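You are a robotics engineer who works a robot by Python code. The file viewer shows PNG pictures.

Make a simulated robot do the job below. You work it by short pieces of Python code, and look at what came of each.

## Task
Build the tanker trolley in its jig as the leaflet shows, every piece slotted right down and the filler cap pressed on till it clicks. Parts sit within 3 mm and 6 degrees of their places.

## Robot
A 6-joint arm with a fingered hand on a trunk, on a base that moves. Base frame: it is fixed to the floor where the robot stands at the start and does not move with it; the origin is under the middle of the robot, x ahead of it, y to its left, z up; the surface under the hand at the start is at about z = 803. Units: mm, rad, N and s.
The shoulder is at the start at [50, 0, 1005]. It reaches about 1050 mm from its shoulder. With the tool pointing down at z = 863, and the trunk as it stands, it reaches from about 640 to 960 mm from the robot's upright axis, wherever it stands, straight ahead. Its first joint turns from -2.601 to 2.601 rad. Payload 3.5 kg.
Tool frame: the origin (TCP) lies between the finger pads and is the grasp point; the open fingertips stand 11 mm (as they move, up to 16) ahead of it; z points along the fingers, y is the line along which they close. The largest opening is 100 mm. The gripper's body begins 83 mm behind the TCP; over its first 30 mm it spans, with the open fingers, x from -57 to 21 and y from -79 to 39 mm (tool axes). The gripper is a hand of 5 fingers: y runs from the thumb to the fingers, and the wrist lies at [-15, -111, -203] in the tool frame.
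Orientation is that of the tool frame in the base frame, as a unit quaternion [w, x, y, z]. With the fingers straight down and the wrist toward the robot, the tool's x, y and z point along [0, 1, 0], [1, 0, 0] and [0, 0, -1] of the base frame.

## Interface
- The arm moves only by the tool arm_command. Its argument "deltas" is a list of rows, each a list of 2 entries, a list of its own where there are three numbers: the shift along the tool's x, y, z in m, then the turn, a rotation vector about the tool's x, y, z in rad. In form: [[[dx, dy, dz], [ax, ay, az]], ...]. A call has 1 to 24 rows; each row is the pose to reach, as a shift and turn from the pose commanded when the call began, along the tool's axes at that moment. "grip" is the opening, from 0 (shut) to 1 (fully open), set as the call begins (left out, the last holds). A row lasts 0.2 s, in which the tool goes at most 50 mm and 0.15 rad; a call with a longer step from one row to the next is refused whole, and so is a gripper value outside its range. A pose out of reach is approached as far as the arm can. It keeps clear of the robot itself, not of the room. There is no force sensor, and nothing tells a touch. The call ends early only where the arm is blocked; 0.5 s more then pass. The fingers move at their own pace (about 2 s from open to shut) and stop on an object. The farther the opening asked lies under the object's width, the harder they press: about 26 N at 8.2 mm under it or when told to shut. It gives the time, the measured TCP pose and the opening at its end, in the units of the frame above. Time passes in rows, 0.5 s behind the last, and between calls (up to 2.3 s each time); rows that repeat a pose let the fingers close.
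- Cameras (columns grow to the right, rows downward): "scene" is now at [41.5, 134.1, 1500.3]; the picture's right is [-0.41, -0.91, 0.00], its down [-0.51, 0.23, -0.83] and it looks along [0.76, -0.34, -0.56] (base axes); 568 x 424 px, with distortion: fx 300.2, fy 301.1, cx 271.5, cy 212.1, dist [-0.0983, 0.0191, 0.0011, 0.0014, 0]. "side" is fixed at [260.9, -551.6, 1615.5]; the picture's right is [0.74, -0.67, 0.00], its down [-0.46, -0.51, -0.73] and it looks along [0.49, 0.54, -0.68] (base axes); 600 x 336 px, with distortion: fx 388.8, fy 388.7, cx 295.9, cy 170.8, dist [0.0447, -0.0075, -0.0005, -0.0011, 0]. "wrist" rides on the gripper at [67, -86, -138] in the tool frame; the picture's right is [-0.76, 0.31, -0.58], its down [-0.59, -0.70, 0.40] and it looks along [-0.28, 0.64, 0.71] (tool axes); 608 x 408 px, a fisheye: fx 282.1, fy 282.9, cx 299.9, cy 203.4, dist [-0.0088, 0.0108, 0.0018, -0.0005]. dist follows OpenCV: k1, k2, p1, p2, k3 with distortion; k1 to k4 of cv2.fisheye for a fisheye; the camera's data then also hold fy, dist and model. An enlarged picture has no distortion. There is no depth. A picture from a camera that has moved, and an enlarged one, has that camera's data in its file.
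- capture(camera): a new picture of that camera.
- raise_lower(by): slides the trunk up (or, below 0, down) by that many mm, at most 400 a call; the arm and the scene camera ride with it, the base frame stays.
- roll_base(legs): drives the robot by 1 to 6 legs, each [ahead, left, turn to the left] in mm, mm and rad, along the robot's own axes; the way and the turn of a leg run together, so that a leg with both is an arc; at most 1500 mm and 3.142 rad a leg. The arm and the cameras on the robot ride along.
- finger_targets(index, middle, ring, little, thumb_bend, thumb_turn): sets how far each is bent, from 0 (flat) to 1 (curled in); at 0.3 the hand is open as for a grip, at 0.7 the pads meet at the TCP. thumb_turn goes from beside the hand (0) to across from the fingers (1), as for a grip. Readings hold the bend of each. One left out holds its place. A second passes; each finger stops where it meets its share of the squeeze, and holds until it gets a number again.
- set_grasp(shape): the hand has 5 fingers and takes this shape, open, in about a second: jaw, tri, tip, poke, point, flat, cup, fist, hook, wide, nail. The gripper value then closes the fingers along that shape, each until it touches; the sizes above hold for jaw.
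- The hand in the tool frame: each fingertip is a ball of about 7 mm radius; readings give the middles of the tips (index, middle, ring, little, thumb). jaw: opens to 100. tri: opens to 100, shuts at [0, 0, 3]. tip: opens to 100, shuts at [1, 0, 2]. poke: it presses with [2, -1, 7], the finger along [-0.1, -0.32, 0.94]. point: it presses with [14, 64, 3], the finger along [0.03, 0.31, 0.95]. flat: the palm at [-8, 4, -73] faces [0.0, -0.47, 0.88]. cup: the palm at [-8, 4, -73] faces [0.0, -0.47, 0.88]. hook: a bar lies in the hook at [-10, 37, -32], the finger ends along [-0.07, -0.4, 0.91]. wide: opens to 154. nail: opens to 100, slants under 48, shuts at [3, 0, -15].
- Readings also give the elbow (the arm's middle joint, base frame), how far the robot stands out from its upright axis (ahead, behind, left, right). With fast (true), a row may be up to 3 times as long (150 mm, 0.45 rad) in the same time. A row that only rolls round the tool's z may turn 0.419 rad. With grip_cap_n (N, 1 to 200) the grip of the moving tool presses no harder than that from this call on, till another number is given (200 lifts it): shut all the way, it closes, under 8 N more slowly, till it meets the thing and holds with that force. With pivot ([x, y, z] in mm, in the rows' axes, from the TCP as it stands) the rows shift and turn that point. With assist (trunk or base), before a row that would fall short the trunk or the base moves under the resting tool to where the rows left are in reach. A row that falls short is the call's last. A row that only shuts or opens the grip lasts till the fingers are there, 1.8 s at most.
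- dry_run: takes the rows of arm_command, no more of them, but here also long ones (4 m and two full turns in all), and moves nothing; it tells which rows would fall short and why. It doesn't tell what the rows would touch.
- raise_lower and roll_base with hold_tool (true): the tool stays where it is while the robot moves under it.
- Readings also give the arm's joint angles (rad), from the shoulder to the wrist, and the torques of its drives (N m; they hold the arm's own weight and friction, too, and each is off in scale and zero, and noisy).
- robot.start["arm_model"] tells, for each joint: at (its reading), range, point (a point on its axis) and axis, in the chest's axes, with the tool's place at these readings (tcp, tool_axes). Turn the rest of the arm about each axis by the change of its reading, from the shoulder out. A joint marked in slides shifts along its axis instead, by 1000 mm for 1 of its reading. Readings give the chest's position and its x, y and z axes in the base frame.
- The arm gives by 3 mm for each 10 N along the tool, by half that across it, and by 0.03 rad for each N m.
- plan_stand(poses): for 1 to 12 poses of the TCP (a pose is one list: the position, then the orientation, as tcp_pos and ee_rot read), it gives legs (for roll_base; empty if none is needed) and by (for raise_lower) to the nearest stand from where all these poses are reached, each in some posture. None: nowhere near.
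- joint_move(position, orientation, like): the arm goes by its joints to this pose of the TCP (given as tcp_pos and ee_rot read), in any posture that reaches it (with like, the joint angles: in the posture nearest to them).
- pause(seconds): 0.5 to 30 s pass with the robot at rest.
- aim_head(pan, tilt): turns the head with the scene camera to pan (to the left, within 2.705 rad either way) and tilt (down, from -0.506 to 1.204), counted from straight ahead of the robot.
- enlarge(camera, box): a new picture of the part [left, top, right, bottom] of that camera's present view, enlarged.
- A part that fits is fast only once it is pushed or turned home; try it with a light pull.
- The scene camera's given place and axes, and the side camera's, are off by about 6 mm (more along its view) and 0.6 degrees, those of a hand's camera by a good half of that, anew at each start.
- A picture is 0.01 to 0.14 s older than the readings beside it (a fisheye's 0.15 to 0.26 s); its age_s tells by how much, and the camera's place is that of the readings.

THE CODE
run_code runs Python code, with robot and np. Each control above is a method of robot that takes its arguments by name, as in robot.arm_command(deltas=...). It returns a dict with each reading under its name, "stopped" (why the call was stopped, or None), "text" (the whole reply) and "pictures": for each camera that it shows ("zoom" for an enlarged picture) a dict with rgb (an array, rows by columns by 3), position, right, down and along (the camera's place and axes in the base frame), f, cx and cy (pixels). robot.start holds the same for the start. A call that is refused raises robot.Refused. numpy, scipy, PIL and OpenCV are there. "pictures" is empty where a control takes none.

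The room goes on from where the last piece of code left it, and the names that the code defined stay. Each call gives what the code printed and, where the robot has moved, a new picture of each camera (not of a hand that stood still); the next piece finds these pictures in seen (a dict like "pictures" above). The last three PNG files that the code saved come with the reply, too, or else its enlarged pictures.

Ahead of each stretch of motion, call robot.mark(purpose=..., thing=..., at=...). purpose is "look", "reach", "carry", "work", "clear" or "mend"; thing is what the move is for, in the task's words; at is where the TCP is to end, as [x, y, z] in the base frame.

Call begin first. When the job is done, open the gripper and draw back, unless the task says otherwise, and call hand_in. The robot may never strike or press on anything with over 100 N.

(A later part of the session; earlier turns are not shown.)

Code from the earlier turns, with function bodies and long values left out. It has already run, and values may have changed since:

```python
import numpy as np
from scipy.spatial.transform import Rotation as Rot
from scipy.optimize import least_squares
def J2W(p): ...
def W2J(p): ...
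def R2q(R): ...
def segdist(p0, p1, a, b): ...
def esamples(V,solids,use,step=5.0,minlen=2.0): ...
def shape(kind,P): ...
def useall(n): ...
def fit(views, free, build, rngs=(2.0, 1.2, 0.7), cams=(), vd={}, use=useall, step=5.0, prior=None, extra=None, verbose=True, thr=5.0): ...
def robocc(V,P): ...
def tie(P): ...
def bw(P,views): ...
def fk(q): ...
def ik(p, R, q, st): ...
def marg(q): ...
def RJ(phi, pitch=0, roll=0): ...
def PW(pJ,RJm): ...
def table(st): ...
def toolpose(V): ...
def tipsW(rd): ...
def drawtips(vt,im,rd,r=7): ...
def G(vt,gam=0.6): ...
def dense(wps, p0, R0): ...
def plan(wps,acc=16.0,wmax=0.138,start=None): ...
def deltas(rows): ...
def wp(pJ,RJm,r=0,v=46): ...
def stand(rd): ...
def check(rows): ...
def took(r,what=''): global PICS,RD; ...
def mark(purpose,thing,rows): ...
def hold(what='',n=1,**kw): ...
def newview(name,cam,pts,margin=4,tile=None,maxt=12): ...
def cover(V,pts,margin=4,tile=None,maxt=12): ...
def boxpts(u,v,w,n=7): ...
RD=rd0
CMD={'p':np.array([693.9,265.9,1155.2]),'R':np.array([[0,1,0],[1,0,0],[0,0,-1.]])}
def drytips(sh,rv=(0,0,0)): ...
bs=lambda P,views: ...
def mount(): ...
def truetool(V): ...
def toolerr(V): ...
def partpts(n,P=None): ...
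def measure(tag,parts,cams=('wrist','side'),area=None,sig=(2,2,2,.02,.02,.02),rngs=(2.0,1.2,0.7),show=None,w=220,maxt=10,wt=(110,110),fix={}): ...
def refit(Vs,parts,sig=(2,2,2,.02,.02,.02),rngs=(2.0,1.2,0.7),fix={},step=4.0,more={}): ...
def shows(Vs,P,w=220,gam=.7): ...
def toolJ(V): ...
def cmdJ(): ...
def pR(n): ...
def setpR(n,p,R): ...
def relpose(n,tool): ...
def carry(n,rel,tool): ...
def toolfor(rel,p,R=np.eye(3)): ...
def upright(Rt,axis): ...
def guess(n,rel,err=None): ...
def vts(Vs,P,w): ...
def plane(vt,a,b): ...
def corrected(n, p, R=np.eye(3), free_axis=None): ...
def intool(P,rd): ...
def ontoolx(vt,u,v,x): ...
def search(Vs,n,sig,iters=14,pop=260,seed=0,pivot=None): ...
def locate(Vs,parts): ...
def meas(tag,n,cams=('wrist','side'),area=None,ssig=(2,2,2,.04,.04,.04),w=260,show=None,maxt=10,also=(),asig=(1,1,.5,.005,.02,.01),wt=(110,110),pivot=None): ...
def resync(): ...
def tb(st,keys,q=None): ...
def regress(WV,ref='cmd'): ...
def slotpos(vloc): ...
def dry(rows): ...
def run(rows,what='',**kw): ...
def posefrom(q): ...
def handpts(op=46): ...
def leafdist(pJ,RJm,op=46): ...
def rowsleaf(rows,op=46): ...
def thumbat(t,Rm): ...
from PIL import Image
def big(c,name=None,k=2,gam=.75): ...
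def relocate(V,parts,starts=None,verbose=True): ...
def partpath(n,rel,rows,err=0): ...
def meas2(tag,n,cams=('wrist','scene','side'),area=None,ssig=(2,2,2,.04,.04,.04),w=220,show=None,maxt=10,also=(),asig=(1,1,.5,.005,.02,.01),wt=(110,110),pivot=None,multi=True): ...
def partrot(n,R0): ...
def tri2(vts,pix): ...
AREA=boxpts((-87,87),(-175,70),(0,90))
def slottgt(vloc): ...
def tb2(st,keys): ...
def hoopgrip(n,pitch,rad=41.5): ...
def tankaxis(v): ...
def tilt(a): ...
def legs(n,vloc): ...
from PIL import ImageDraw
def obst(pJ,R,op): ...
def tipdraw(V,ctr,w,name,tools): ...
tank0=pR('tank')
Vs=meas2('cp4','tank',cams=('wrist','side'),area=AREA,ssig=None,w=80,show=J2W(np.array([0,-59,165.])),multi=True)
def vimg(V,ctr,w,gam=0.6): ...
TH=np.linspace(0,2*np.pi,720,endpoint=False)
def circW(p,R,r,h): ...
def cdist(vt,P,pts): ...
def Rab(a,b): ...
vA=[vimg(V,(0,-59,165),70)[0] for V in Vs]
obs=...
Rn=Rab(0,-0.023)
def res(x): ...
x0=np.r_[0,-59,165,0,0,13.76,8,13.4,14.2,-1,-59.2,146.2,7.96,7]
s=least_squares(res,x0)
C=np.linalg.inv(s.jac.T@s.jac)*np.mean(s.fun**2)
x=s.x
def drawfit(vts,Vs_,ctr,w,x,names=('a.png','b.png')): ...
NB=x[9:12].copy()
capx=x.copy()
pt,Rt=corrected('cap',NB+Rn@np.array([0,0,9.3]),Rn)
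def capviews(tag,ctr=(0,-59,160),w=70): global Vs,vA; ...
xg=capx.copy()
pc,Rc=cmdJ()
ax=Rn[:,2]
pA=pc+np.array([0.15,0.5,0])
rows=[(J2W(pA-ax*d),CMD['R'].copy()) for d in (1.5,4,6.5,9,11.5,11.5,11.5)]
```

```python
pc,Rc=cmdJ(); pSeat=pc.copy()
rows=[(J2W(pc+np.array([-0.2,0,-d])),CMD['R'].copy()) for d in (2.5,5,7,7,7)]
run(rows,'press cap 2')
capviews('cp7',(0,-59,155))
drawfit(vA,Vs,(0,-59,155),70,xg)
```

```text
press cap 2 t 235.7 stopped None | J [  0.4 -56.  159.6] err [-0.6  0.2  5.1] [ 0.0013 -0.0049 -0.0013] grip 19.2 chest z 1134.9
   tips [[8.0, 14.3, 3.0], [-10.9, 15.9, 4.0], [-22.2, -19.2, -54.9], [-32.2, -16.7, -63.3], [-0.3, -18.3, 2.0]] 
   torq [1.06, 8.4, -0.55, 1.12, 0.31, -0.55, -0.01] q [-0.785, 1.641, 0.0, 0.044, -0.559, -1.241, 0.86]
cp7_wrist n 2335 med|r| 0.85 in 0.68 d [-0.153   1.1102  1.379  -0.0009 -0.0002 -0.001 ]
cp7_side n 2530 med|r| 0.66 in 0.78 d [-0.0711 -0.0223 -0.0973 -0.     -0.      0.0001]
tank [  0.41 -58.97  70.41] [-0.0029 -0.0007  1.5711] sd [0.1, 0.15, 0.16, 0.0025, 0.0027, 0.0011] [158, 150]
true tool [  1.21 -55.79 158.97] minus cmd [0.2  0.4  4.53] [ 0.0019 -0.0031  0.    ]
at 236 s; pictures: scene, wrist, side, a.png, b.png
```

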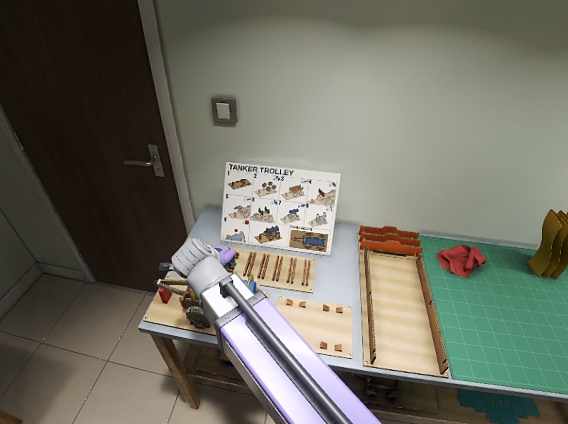

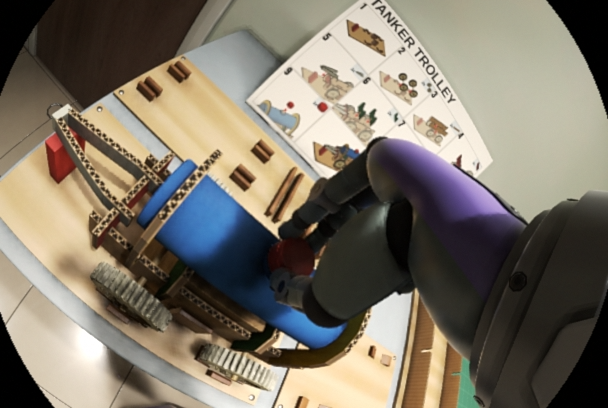

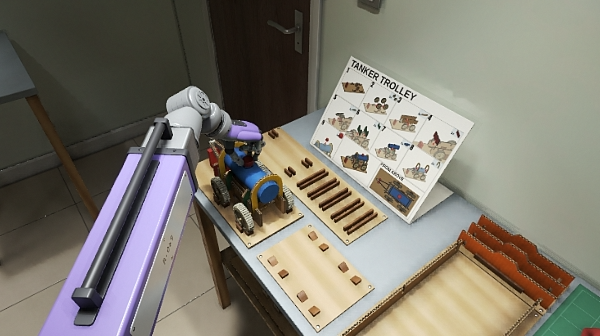

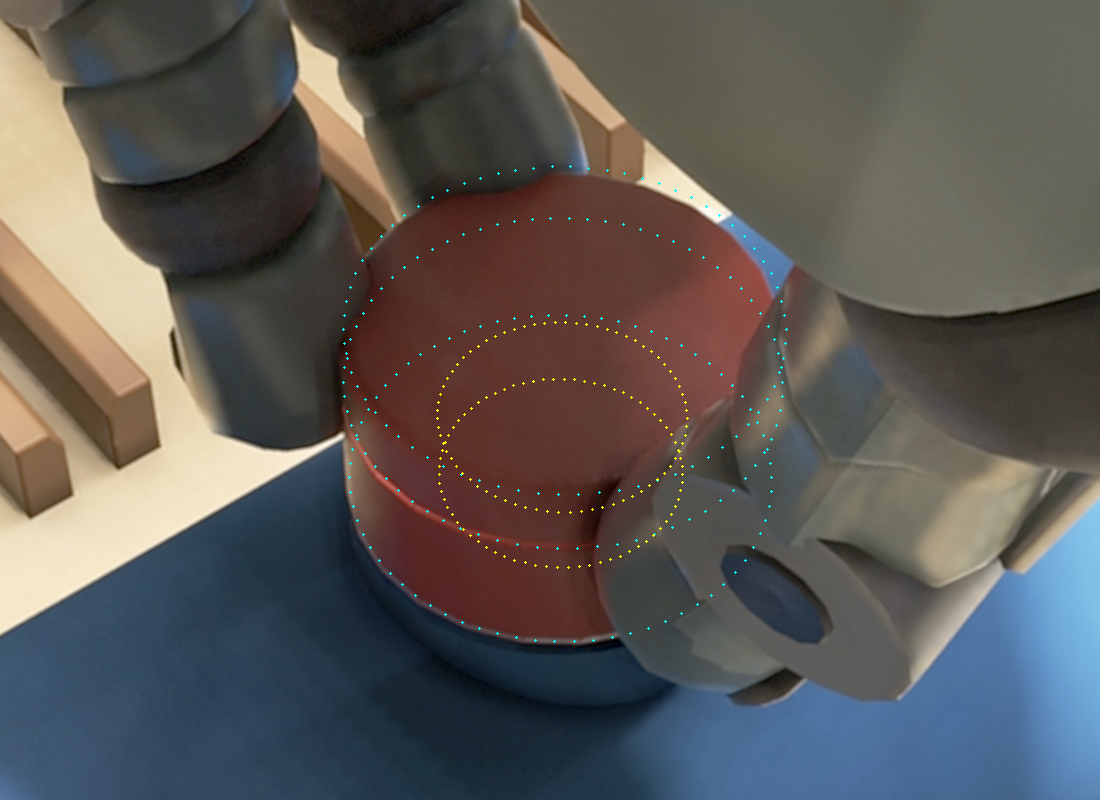

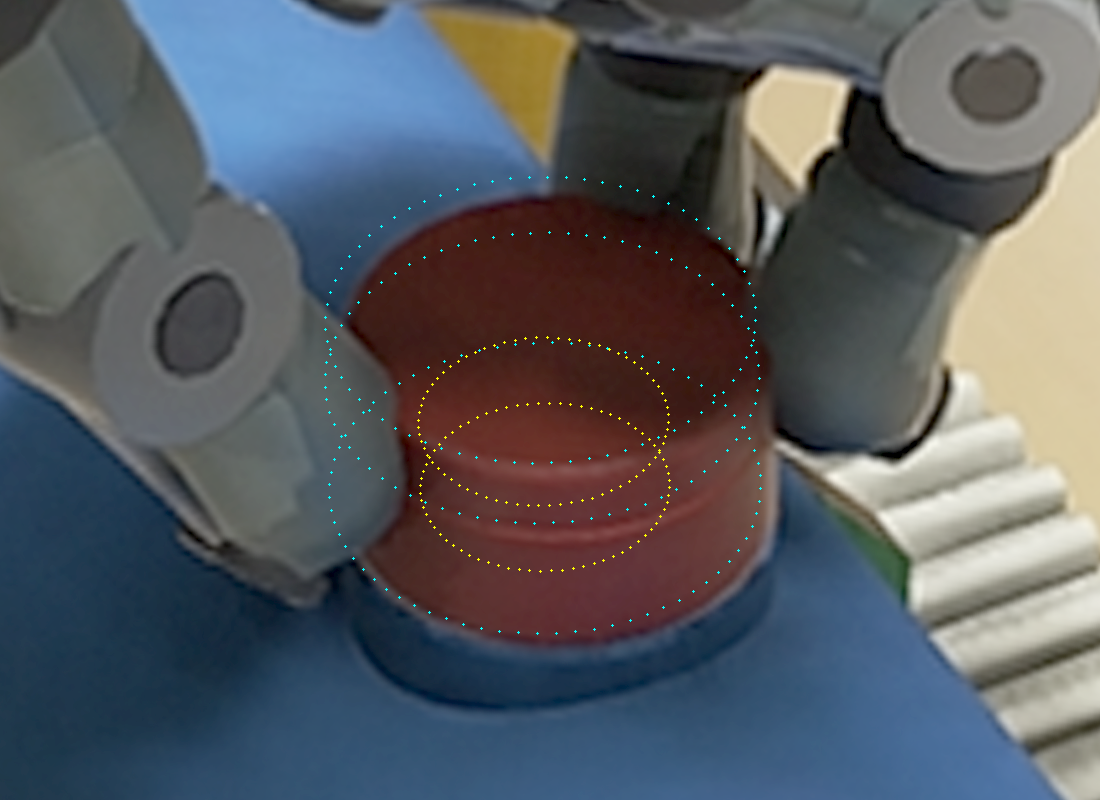

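```python
pc,Rc=cmdJ()
rows=[(J2W(pc+np.array([-0.2,0,-d])),CMD['R'].copy()) for d in (2.2,4.2,4.2,4.2)]
run(rows,'press cap 3')
capviews('cp8',(0,-59,155))
drawfit(vA,Vs,(0,-59,155),70,xg)
```

```text
press cap 3 t 236.6 stopped None | J [  0.9 -56.8 155.8] err [ 0.1 -0.6  5.5] [-0.0015 -0.005   0.0001] grip 20.3 chest z 1134.8
   tips [[7.4, 12.7, 2.4], [-10.6, 14.7, 3.2], [-22.2, -19.2, -54.9], [-32.2, -16.7, -63.3], [-0.2, -19.3, 1.5]] 
   torq [0.17, 5.5, -0.73, -0.39, 0.89, -0.85, -0.02] q [-0.787, 1.634, 0.0, 0.044, -0.564, -1.236, 0.866]
cp8_wrist n 2318 med|r| 0.83 in 0.7 d [-0.35   -0.3133  0.3467  0.0012  0.0018 -0.0002]
cp8_side n 2512 med|r| 0.61 in 0.8 d [-0.0205 -0.0559 -0.0935 -0.     -0.      0.    ]
tank [  0.34 -58.89  70.37] [-0.0046 -0.0018  1.5712] sd [0.09, 0.15, 0.16, 0.0024, 0.0027, 0.0011] [152, 147]
true tool [  2.14 -55.95 155.74] minus cmd [1.33 0.24 5.5 ] [ 0.0004 -0.0051 -0.001 ]
at 237 s; pictures: scene, wrist, side, a.png, b.png
```

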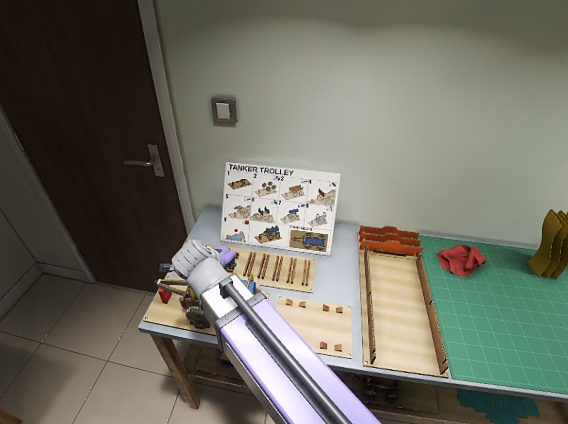

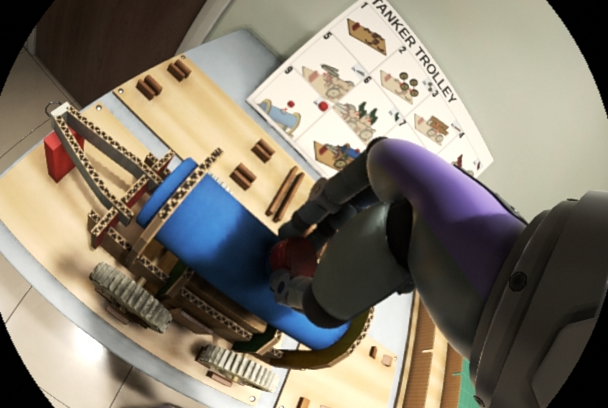

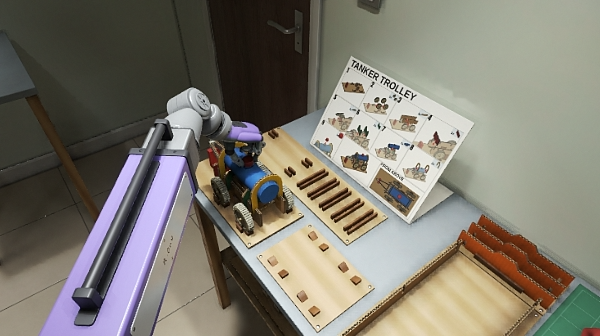

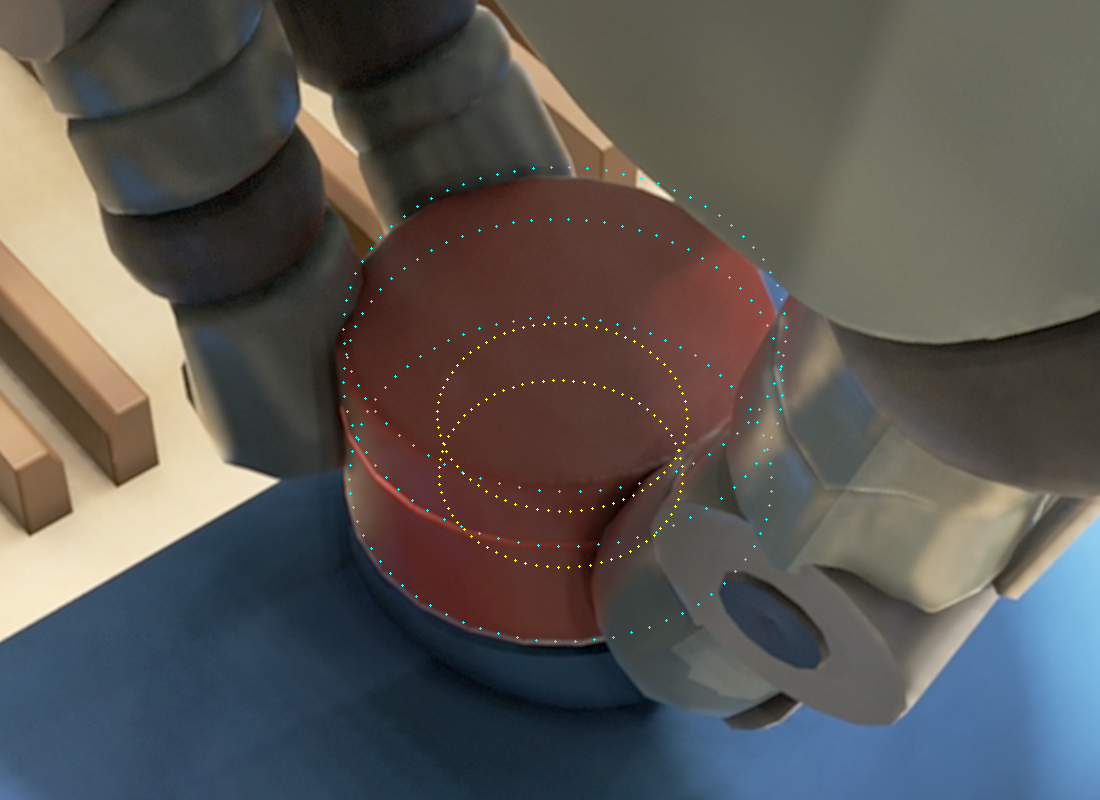

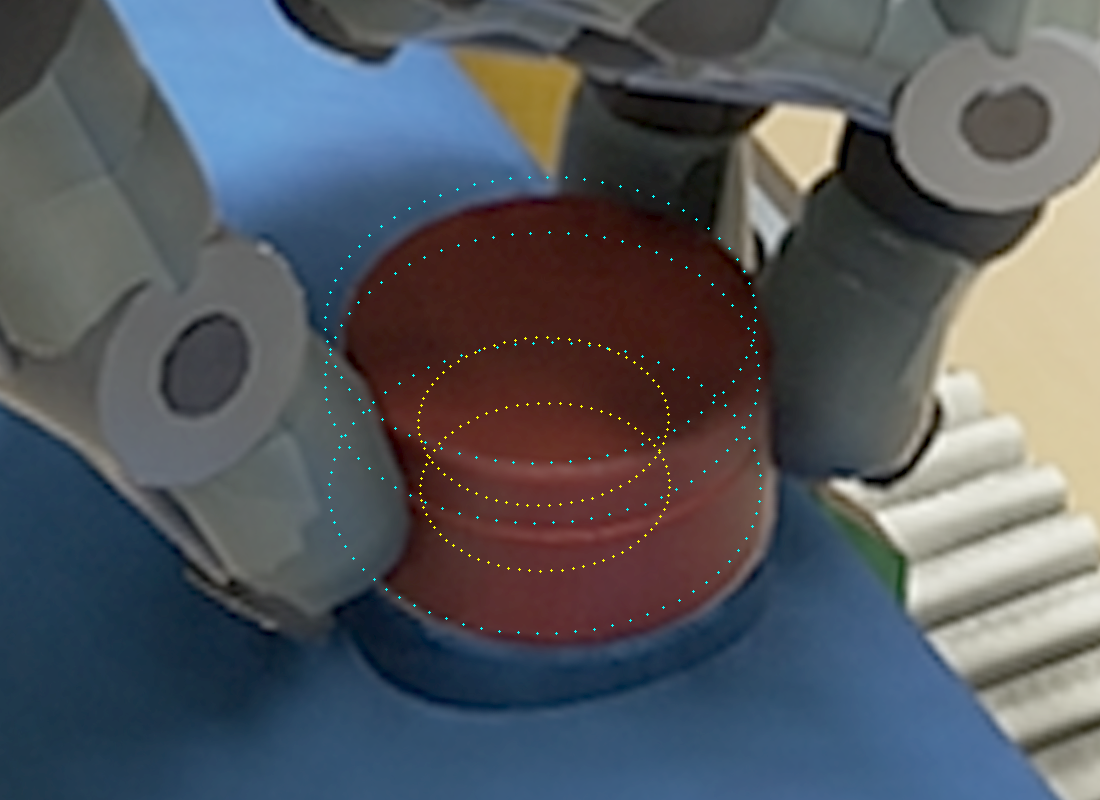

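```python
pc,Rc=cmdJ(); Vpress=Vs
rows=[(J2W(np.array([pc[0],pc[1],w])),CMD['R'].copy()) for w in (153.5,157,159.2,160.8,160.8,160.8)]
mark('work','filler cap',rows); run(rows,'light pull')
capviews('cp9',(0,-59,155))
drawfit(vA,Vs,(0,-59,155),70,xg)
```

```text
light pull t 237.9 stopped None | J [  1.8 -56.9 161.1] err [ 1.  -0.7  0.3] [ 0.0009  0.0007 -0.0016] grip 19.6 chest z 1134.0
   tips [[7.4, 12.7, 2.4], [-9.5, 15.7, 2.9], [-22.2, -19.2, -54.9], [-32.2, -16.7, -63.3], [-1.3, -19.3, 1.5]] 
   torq [0.3, 15.91, -0.47, 2.59, -0.56, 0.49, 0.04] q [-0.785, 1.644, 0.0, 0.044, -0.555, -1.248, 0.857]
cp9_wrist n 2133 med|r| 0.82 in 0.66 d [ 0.7553  0.3521  1.5965  0.0003 -0.0004 -0.    ]
cp9_side n 2417 med|r| 0.66 in 0.76 d [ 0.0769 -0.0527 -0.0447  0.     -0.     -0.    ]
tank [ -2.21 -57.56  71.66] [0.0415 0.0114 1.5872] sd [0.15, 0.19, 0.22, 0.0034, 0.0045, 0.0016] [102, 157]
true tool [  1.86 -56.46 160.13] minus cmd [ 1.06 -0.27 -0.67] [ 0.001   0.0013 -0.0018]
at 238 s; pictures: scene, wrist, side, a.png, b.png
```

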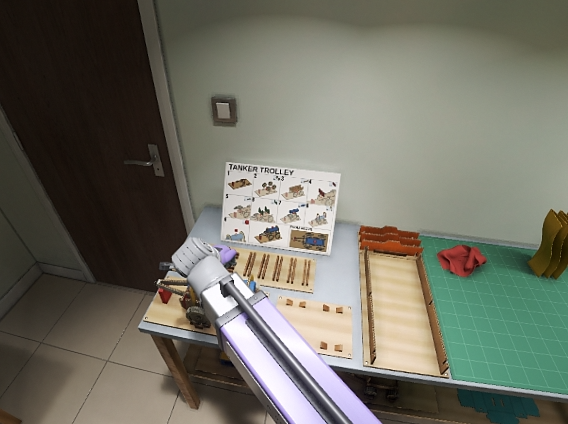

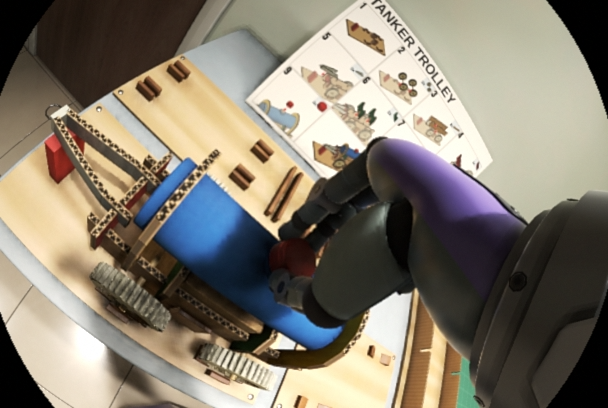

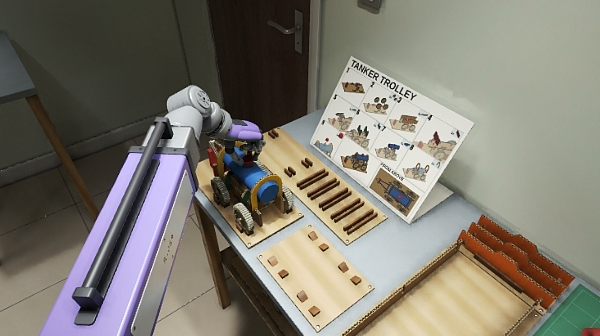

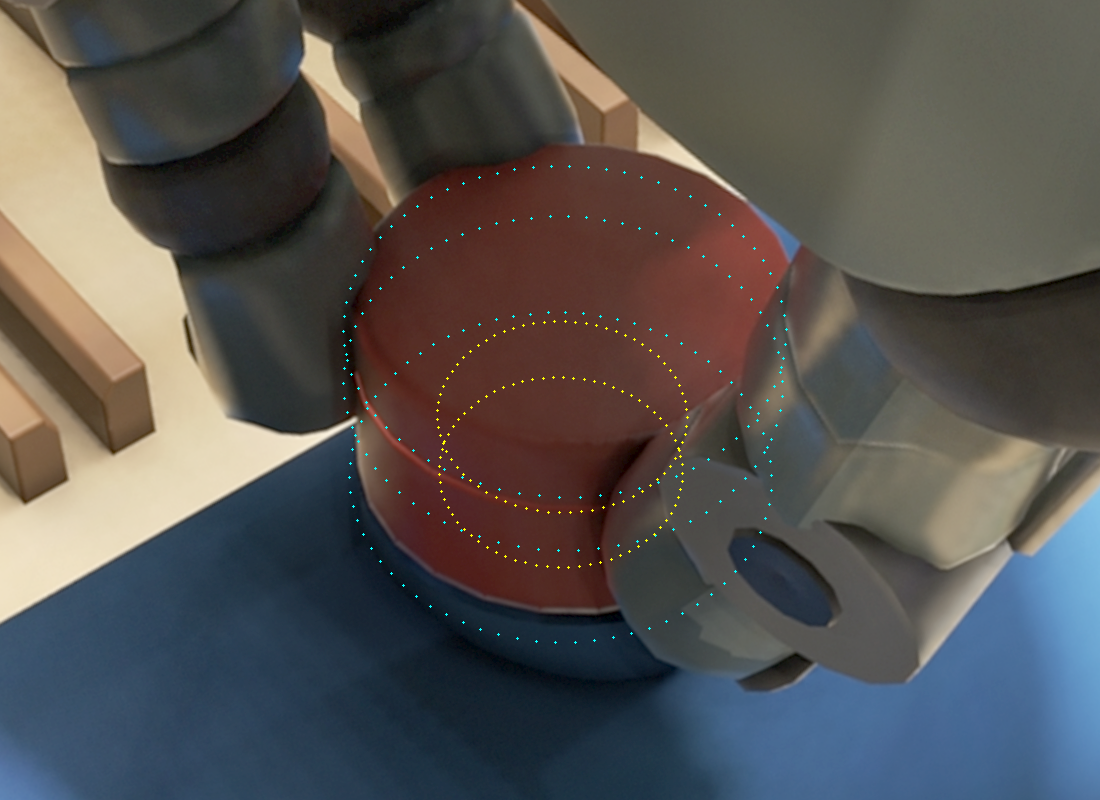

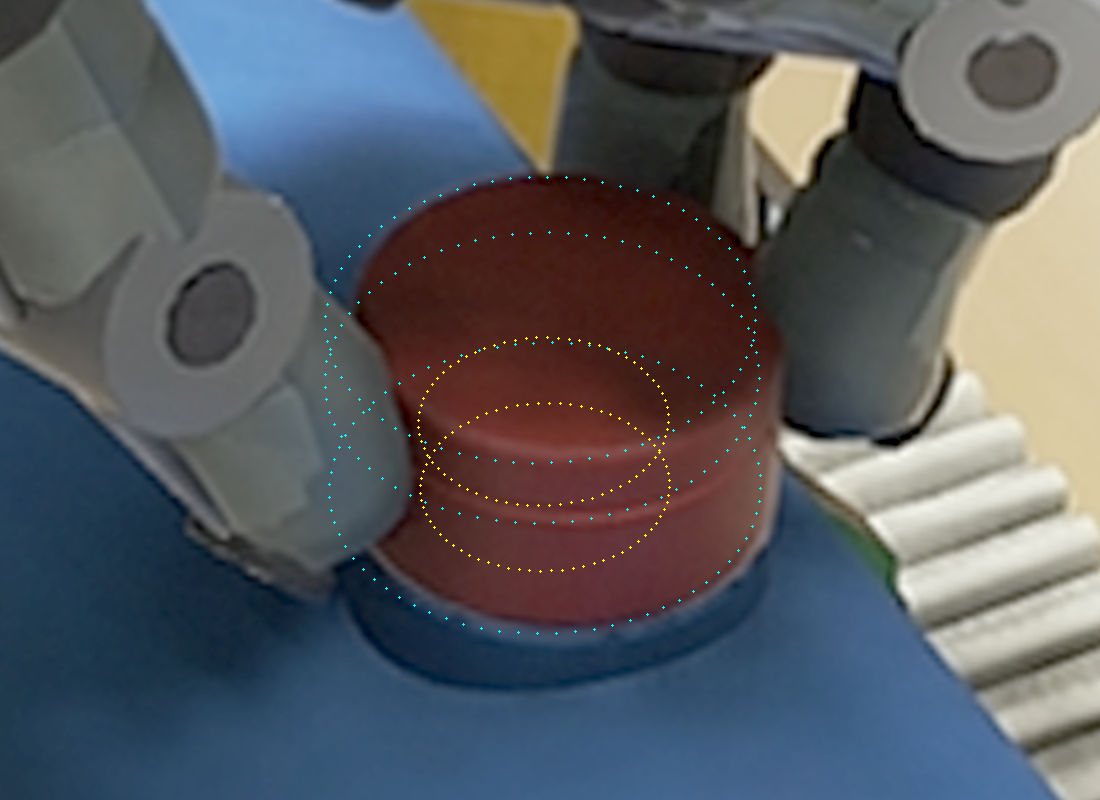

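```python
pn,Rn_=pR('tank')
for v in (-42,0,42): print(v,(pn+Rn_@np.array([v,0,0])).round(2),(tank0[0]+tank0[1]@np.array([v,0,0])).round(2))
print('neck base',(pn+Rn_@np.array([0,0,77.2])).round(2))
def pair(V1,V2,ctr,w,name):
    a=vimg(V1,ctr,w,.55)[1].crop((275,100,825,700)); b=vimg(V2,ctr,w,.55)[1].crop((275,100,825,700))
    im=Image.new('RGB',(1100,600)); im.paste(a,(0,0)); im.paste(b,(550,0)); d=ImageDraw.Draw(im)
    for y in range(50,600,100): d.line([(0,y),(1100,y)],fill=(255,255,0))
    im.save(name)
pair(Vpress[0],Vs[0],(-6,-52,149),50,'a.png'); pair(Vpress[1],Vs[1],(-4,-68,149),60,'b.png'); pair(Vpress[1],Vs[1],(0,-140,110),200,'c.png')
```

```text
-42 [ -1.52 -99.54  70.84] [   1.29 -101.12   70.98]
0 [ -2.21 -57.56  71.66] [  1.04 -59.12  71.11]
42 [ -2.89 -15.57  72.47] [  0.8  -17.12  71.24]
neck base [  0.4  -59.01 148.8 ]
at 238 s; pictures: a.png, b.png, c.png
```

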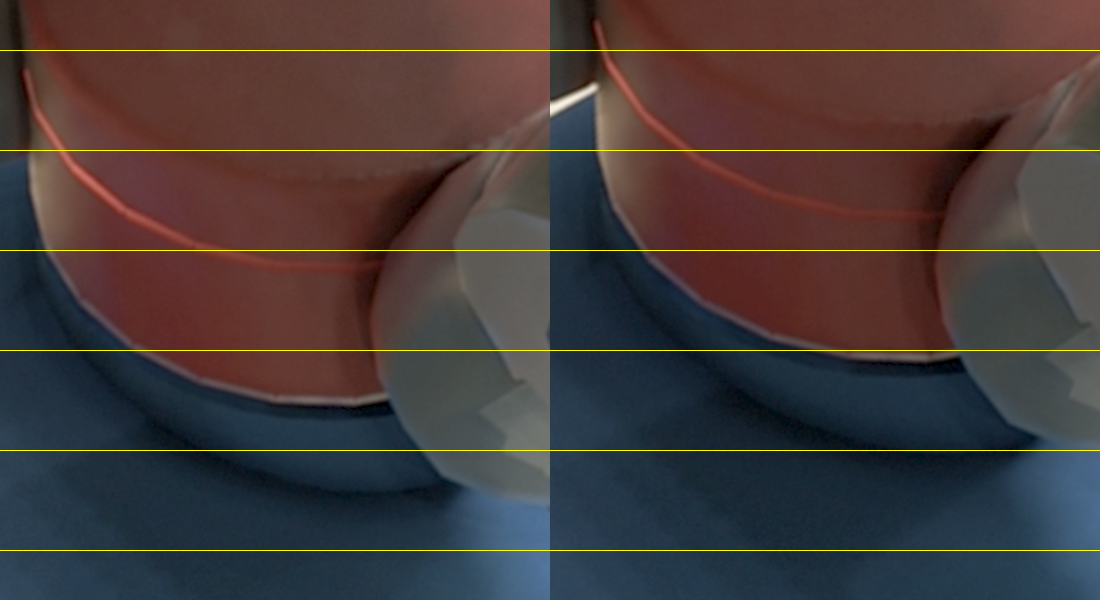

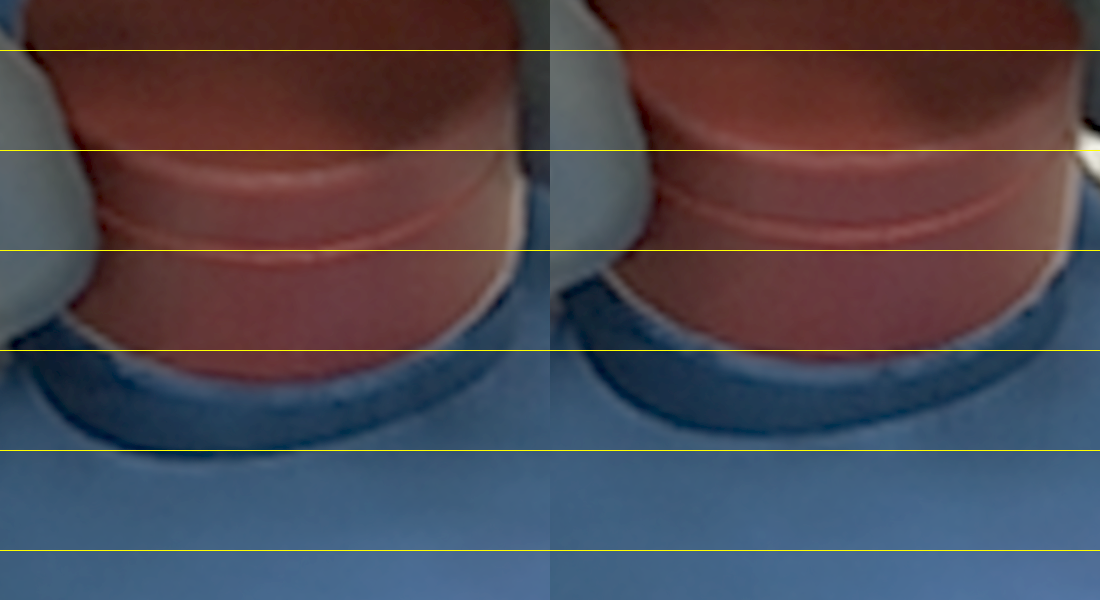

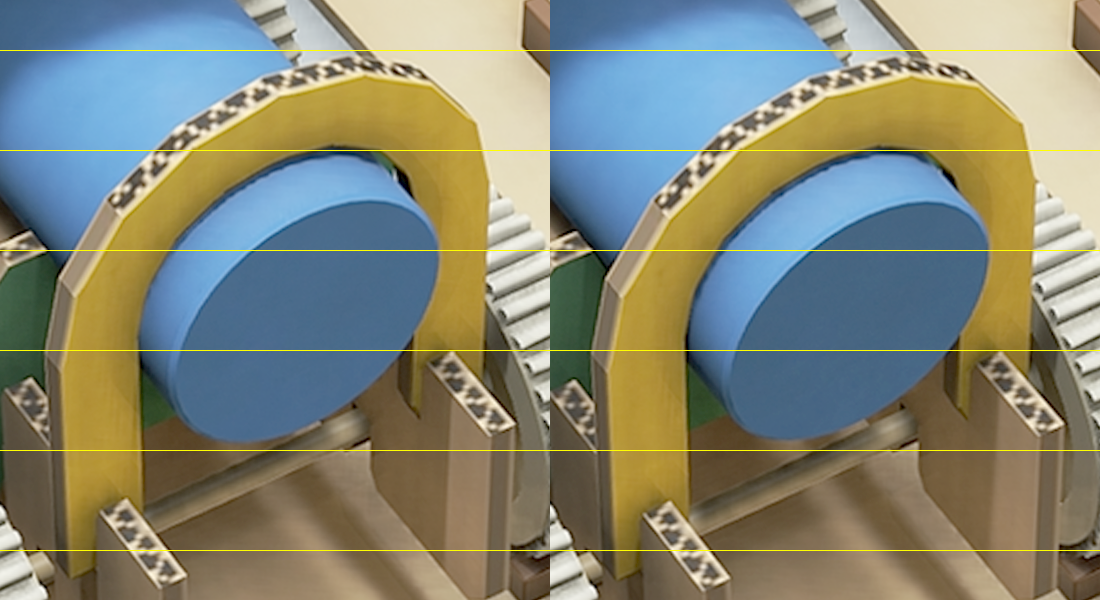

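```python
pc,Rc=cmdJ()
rows=[(J2W(np.array([pc[0]+du,pc[1],w])),CMD['R'].copy()) for du,w in ((-0.4,159),(-0.8,157.2),(-1.0,156.2))]
run(rows,'set down')
robot.mark(purpose='clear',thing='filler cap',at=[float(x) for x in J2W(np.array([175,-430,235.]))])
hold('open',n=5,grip=0.5)
setpR('tank',*tank0)
capviews('cp10',(0,-59,155))
drawfit(vA,Vs,(0,-59,155),70,xg)
```

```text
set down t 238.8 stopped None | J [ -0.6 -55.6 159. ] err [-0.4  0.6  2.8] [-0.0017 -0.0023 -0.0015] grip 19.6 chest z 1134.1
   tips [[7.4, 12.7, 2.4], [-10.9, 16.4, 3.1], [-22.2, -19.2, -54.9], [-32.2, -16.7, -63.3], [-1.3, -19.3, 1.5]] 
   torq [-0.26, 12.64, -0.57, 0.99, -0.08, -0.04, 0.06] q [-0.787, 1.639, 0.0, 0.044, -0.559, -1.243, 0.862]
open t 241.0 stopped None | J [  0.1 -56.6 156.4] err [ 0.3 -0.4  0.2] [-0.0019  0.0006 -0.0002] grip 50.9 chest z 1134.1
   tips [[8.4, 31.5, 3.7], [-8.3, 32.2, 4.0], [-22.6, -16.9, -41.4], [-33.2, -15.6, -49.3], [-0.2, -33.7, 2.1]] 
   torq [0.33, 15.65, -0.57, 2.33, -0.53, 0.45, 0.09] q [-0.787, 1.637, 0.0, 0.044, -0.559, -1.241, 0.864]
cp10_wrist n 2235 med|r| 0.92 in 0.65 d [ 0.5278 -1.1356  2.2646  0.0016 -0.0007  0.001 ]
cp10_side n 2487 med|r| 0.76 in 0.73 d [ 0.1198 -0.0875 -0.0318  0.     -0.     -0.0001]
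tank [ -1.04 -57.25  70.52] [ 0.0286 -0.0025  1.5818] sd [0.17, 0.17, 0.17, 0.0037, 0.0037, 0.0013] [123, 151]
true tool [  0.78 -55.62 156.07] minus cmd [ 0.97  0.57 -0.13] [ 0.0001  0.002  -0.0024]
at 241 s; pictures: scene, wrist, side, a.png, b.png
```

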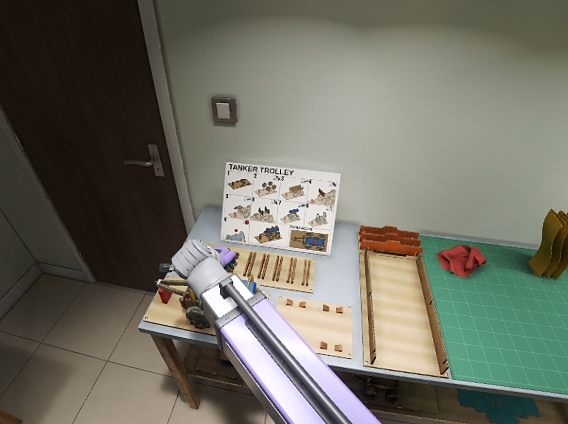

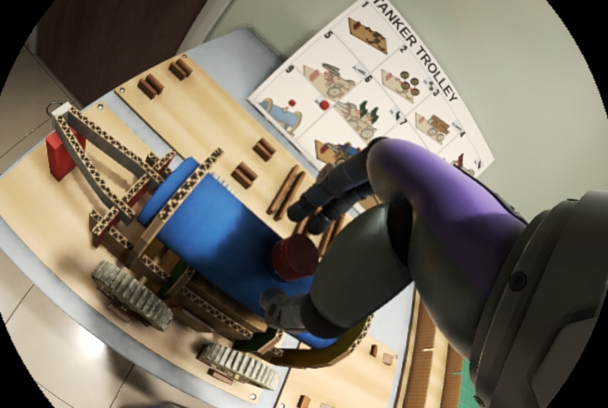

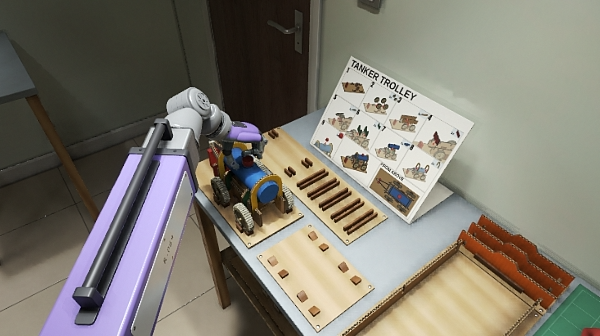

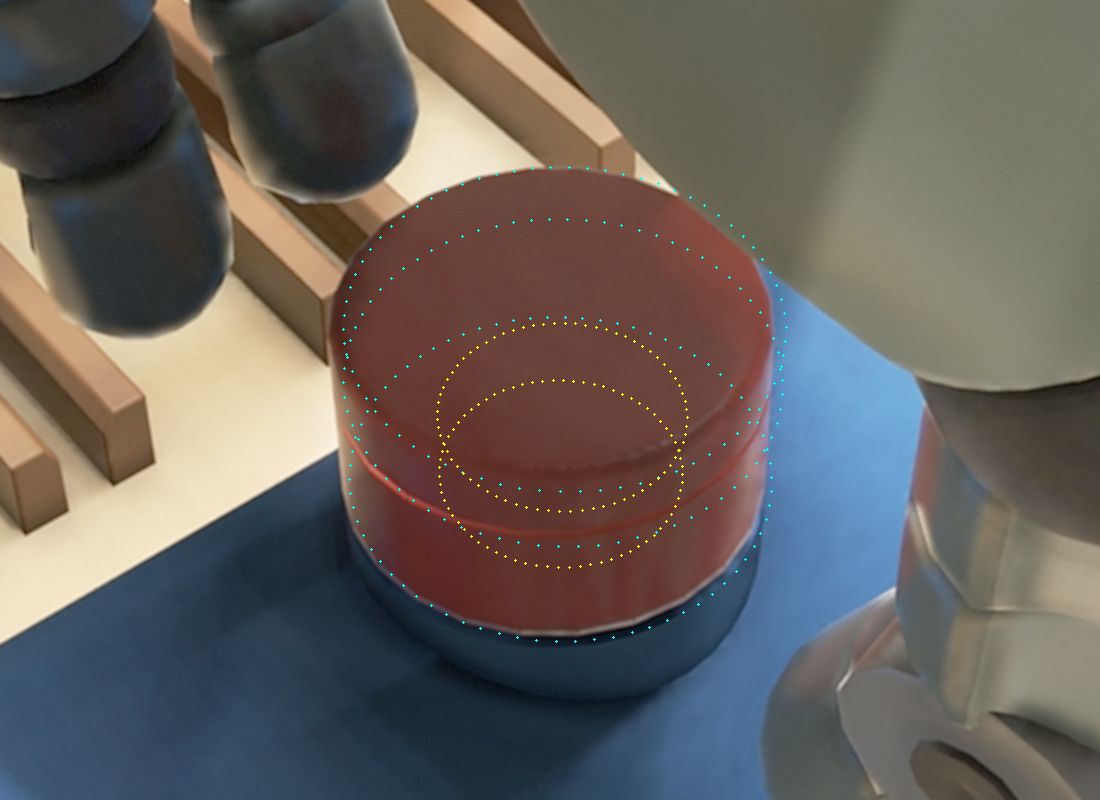

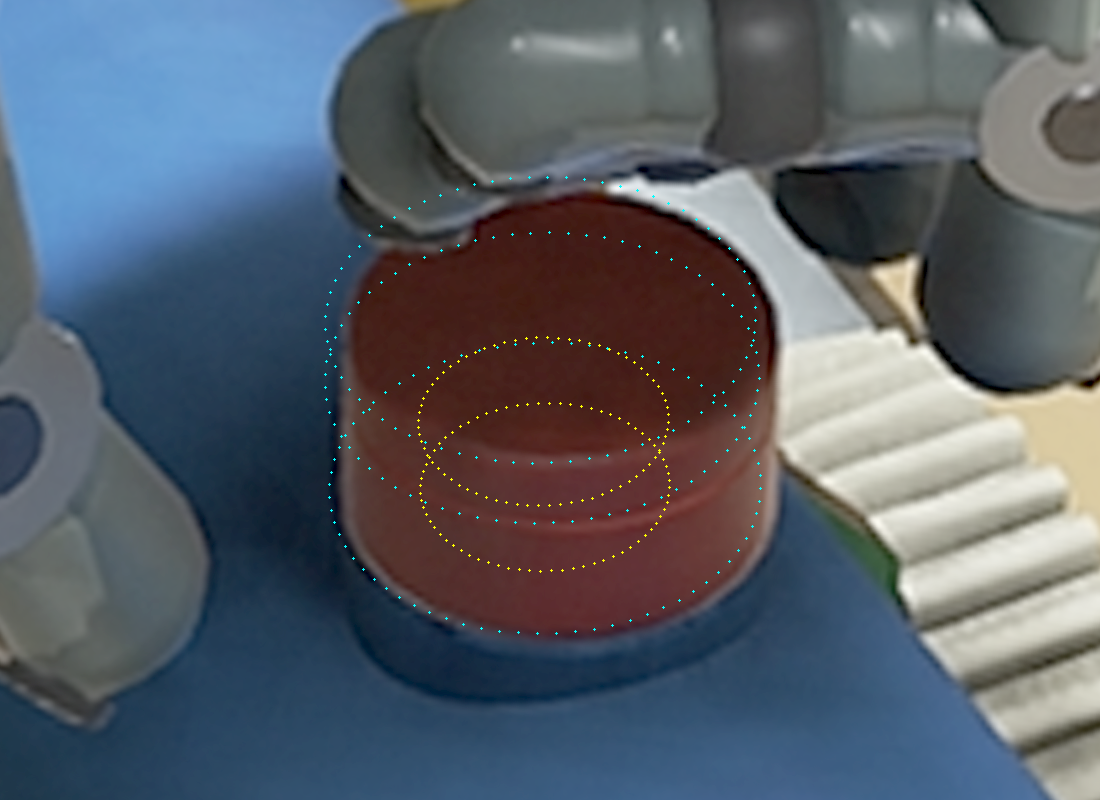

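```python
NAMES=['ws1','ws2','rail1','rail2','cross','draw','sad1','sad2','tank','hoop1','hoop2']
before={n:pR(n) for n in NAMES}; before['tank']=tank0
setpR('cap',np.array([0.3,-59.3,147.9]),np.eye(3))
Vs=meas2('f1','tank',cams=('wrist','side'),area=AREA,ssig=None,also=tuple(n for n in NAMES if n!='tank'),asig=(1.5,1.5,1,.02,.02,.02),w=300,show=J2W(np.array([0,-30,80.])),multi=True,maxt=16)
```

```text
f1_wrist n 2924 med|r| 0.51 in 0.8 d [ 0.4841 -0.4635  2.2414  0.0001 -0.0008  0.0005]
f1_side n 2555 med|r| 0.49 in 0.85 d [ 0.0053 -0.0021 -0.0495 -0.     -0.      0.    ]
tank [ -1.93 -59.01  70.7 ] [0.0231 0.0277 1.5711] sd [0.12, 0.16, 0.15, 0.003, 0.0028, 0.0012] [127, 150]
ws1 [ 0.46  0.32 38.25] [0.     0.001  0.0003] sd [0.04, 0.09, 0.2, 0.0, 0.0013, 0.0013] [134, 121]
ws2 [   0.45 -118.94   38.3 ] [0.     0.0004 0.    ] sd [0.04, 0.11, 0.15, 0.0, 0.0012, 0.0011] [115, 210]
rail1 [34.89  0.19 23.77] [-0.0031  0.0119  0.0004] sd [0.3, 0.14, 0.56, 0.0031, 0.0034, 0.0018] [31, 82]
rail2 [-36.65   0.05  24.78] [0.0012 0.0045 0.0009] sd [0.06, 0.08, 0.19, 0.0016, 0.0011, 0.0005] [222, 157]
cross [-0.24 49.53 45.39] [0.0018 0.0004 0.0002] sd [0.13, 0.09, 0.22, 0.0023, 0.004, 0.0013] [116, 48]
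draw [-0.57 49.52 64.5 ] [ 0.0021 -0.0091 -1.5831] sd [0.13, 0.11, 0.26, 0.0029, 0.0028, 0.0012] [285, 117]
sad1 [ -0.38 -17.59  45.38] [-0.0046  0.0016  0.0081] sd [0.14, 0.16, 0.18, 0.0026, 0.0034, 0.0043] [49, 67]
sad2 [  -0.31 -101.22   45.53] [ 0.0077  0.0027 -0.0022] sd [0.12, 0.27, 0.18, 0.0033, 0.0031, 0.0056] [62, 52]
hoop1 [-1.79 17.38 58.92] [-0.0039  0.0124 -0.0009] sd [0.18, 0.1, 0.18, 0.0012, 0.004, 0.0011] [144, 100]
hoop2 [   0.81 -136.51   58.66] [ 0.0014 -0.0035  0.0067] sd [0.07, 0.12, 0.08, 0.0015, 0.0017, 0.0019] [114, 208]
true tool [  0.53 -55.89 155.87] minus cmd [ 0.72  0.3  -0.33] [ 0.0007  0.0008 -0.0017]
at 241 s; pictures: a.png, b.png
```

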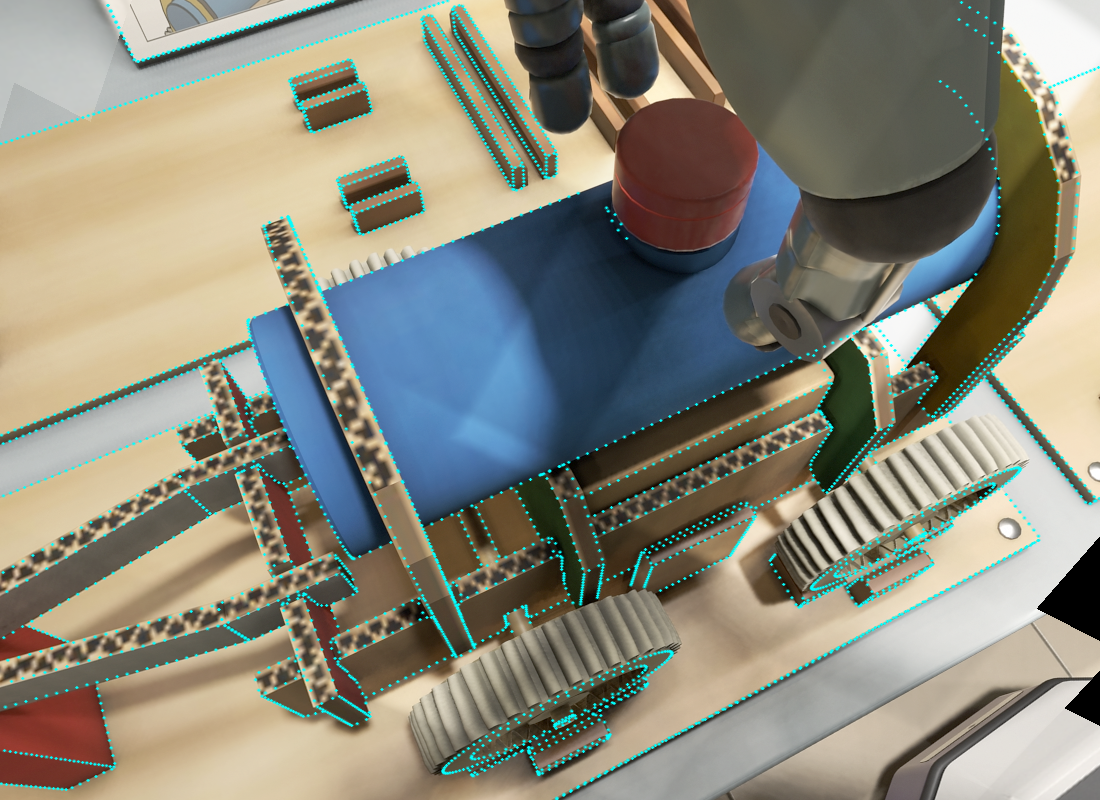

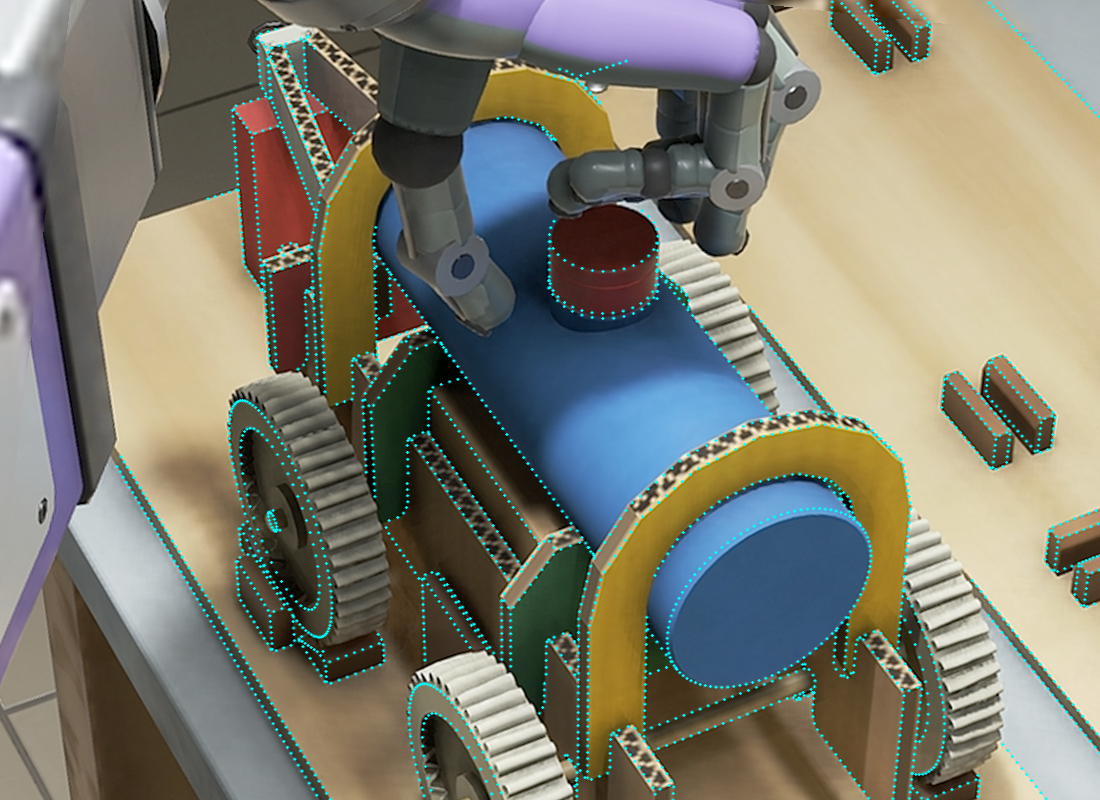

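```python
pc,Rc=cmdJ(); RE=RJ(3,-5,0)
rows=plan([wp(pc+np.array([0,0,14.]),Rc,r=0,v=14),wp(pc+np.array([4,0,72.]),Rc,r=25,v=34),wp(np.array([175,-420,245.]),RE,v=44)])
print(len(rows),rowsleaf(rows,100)); check(rows)
print([W2J(p).round(0).tolist() for p,R in rows])
mark('clear','tanker trolley',rows); run(rows,'draw back',grip=1.0,grip_cap_n=200)
```

```text
14 (np.float64(169.4), [8.0, 57.0, 4.0])
rows 14 joint margins [1.763 0.598 0.013 2.301 0.669 2.135]
[[-0.0, -56.0, 164.0], [0.0, -56.0, 180.0], [3.0, -57.0, 209.0], [16.0, -83.0, 229.0], [35.0, -122.0, 231.0], [53.0, -161.0, 233.0], [72.0, -200.0, 235.0], [90.0, -239.0, 237.0], [109.0, -279.0, 238.0], [127.0, -318.0, 240.0], [145.0, -357.0, 242.0], [162.0, -392.0, 244.0], [172.0, -413.0, 245.0], [175.0, -420.0, 245.0]]
draw back t 244.3 stopped None | J [ 175.4 -420.5  244.9] err [ 0.4 -0.5 -0.1] [-0.0032 -0.0013  0.0028] grip 98.2 chest z 1133.3
   tips [[8.7, 55.3, 0.3], [-9.0, 56.8, 3.4], [-22.6, -16.9, -41.4], [-33.2, -15.6, -49.3], [-0.2, -56.5, 3.2]] 
   torq [0.54, 15.65, -0.48, 6.25, -0.03, 0.88, 0.1] q [0.014, 1.808, 0.0, 0.054, -0.086, -1.161, -0.012]
at 244 s; pictures: scene, wrist, side
```

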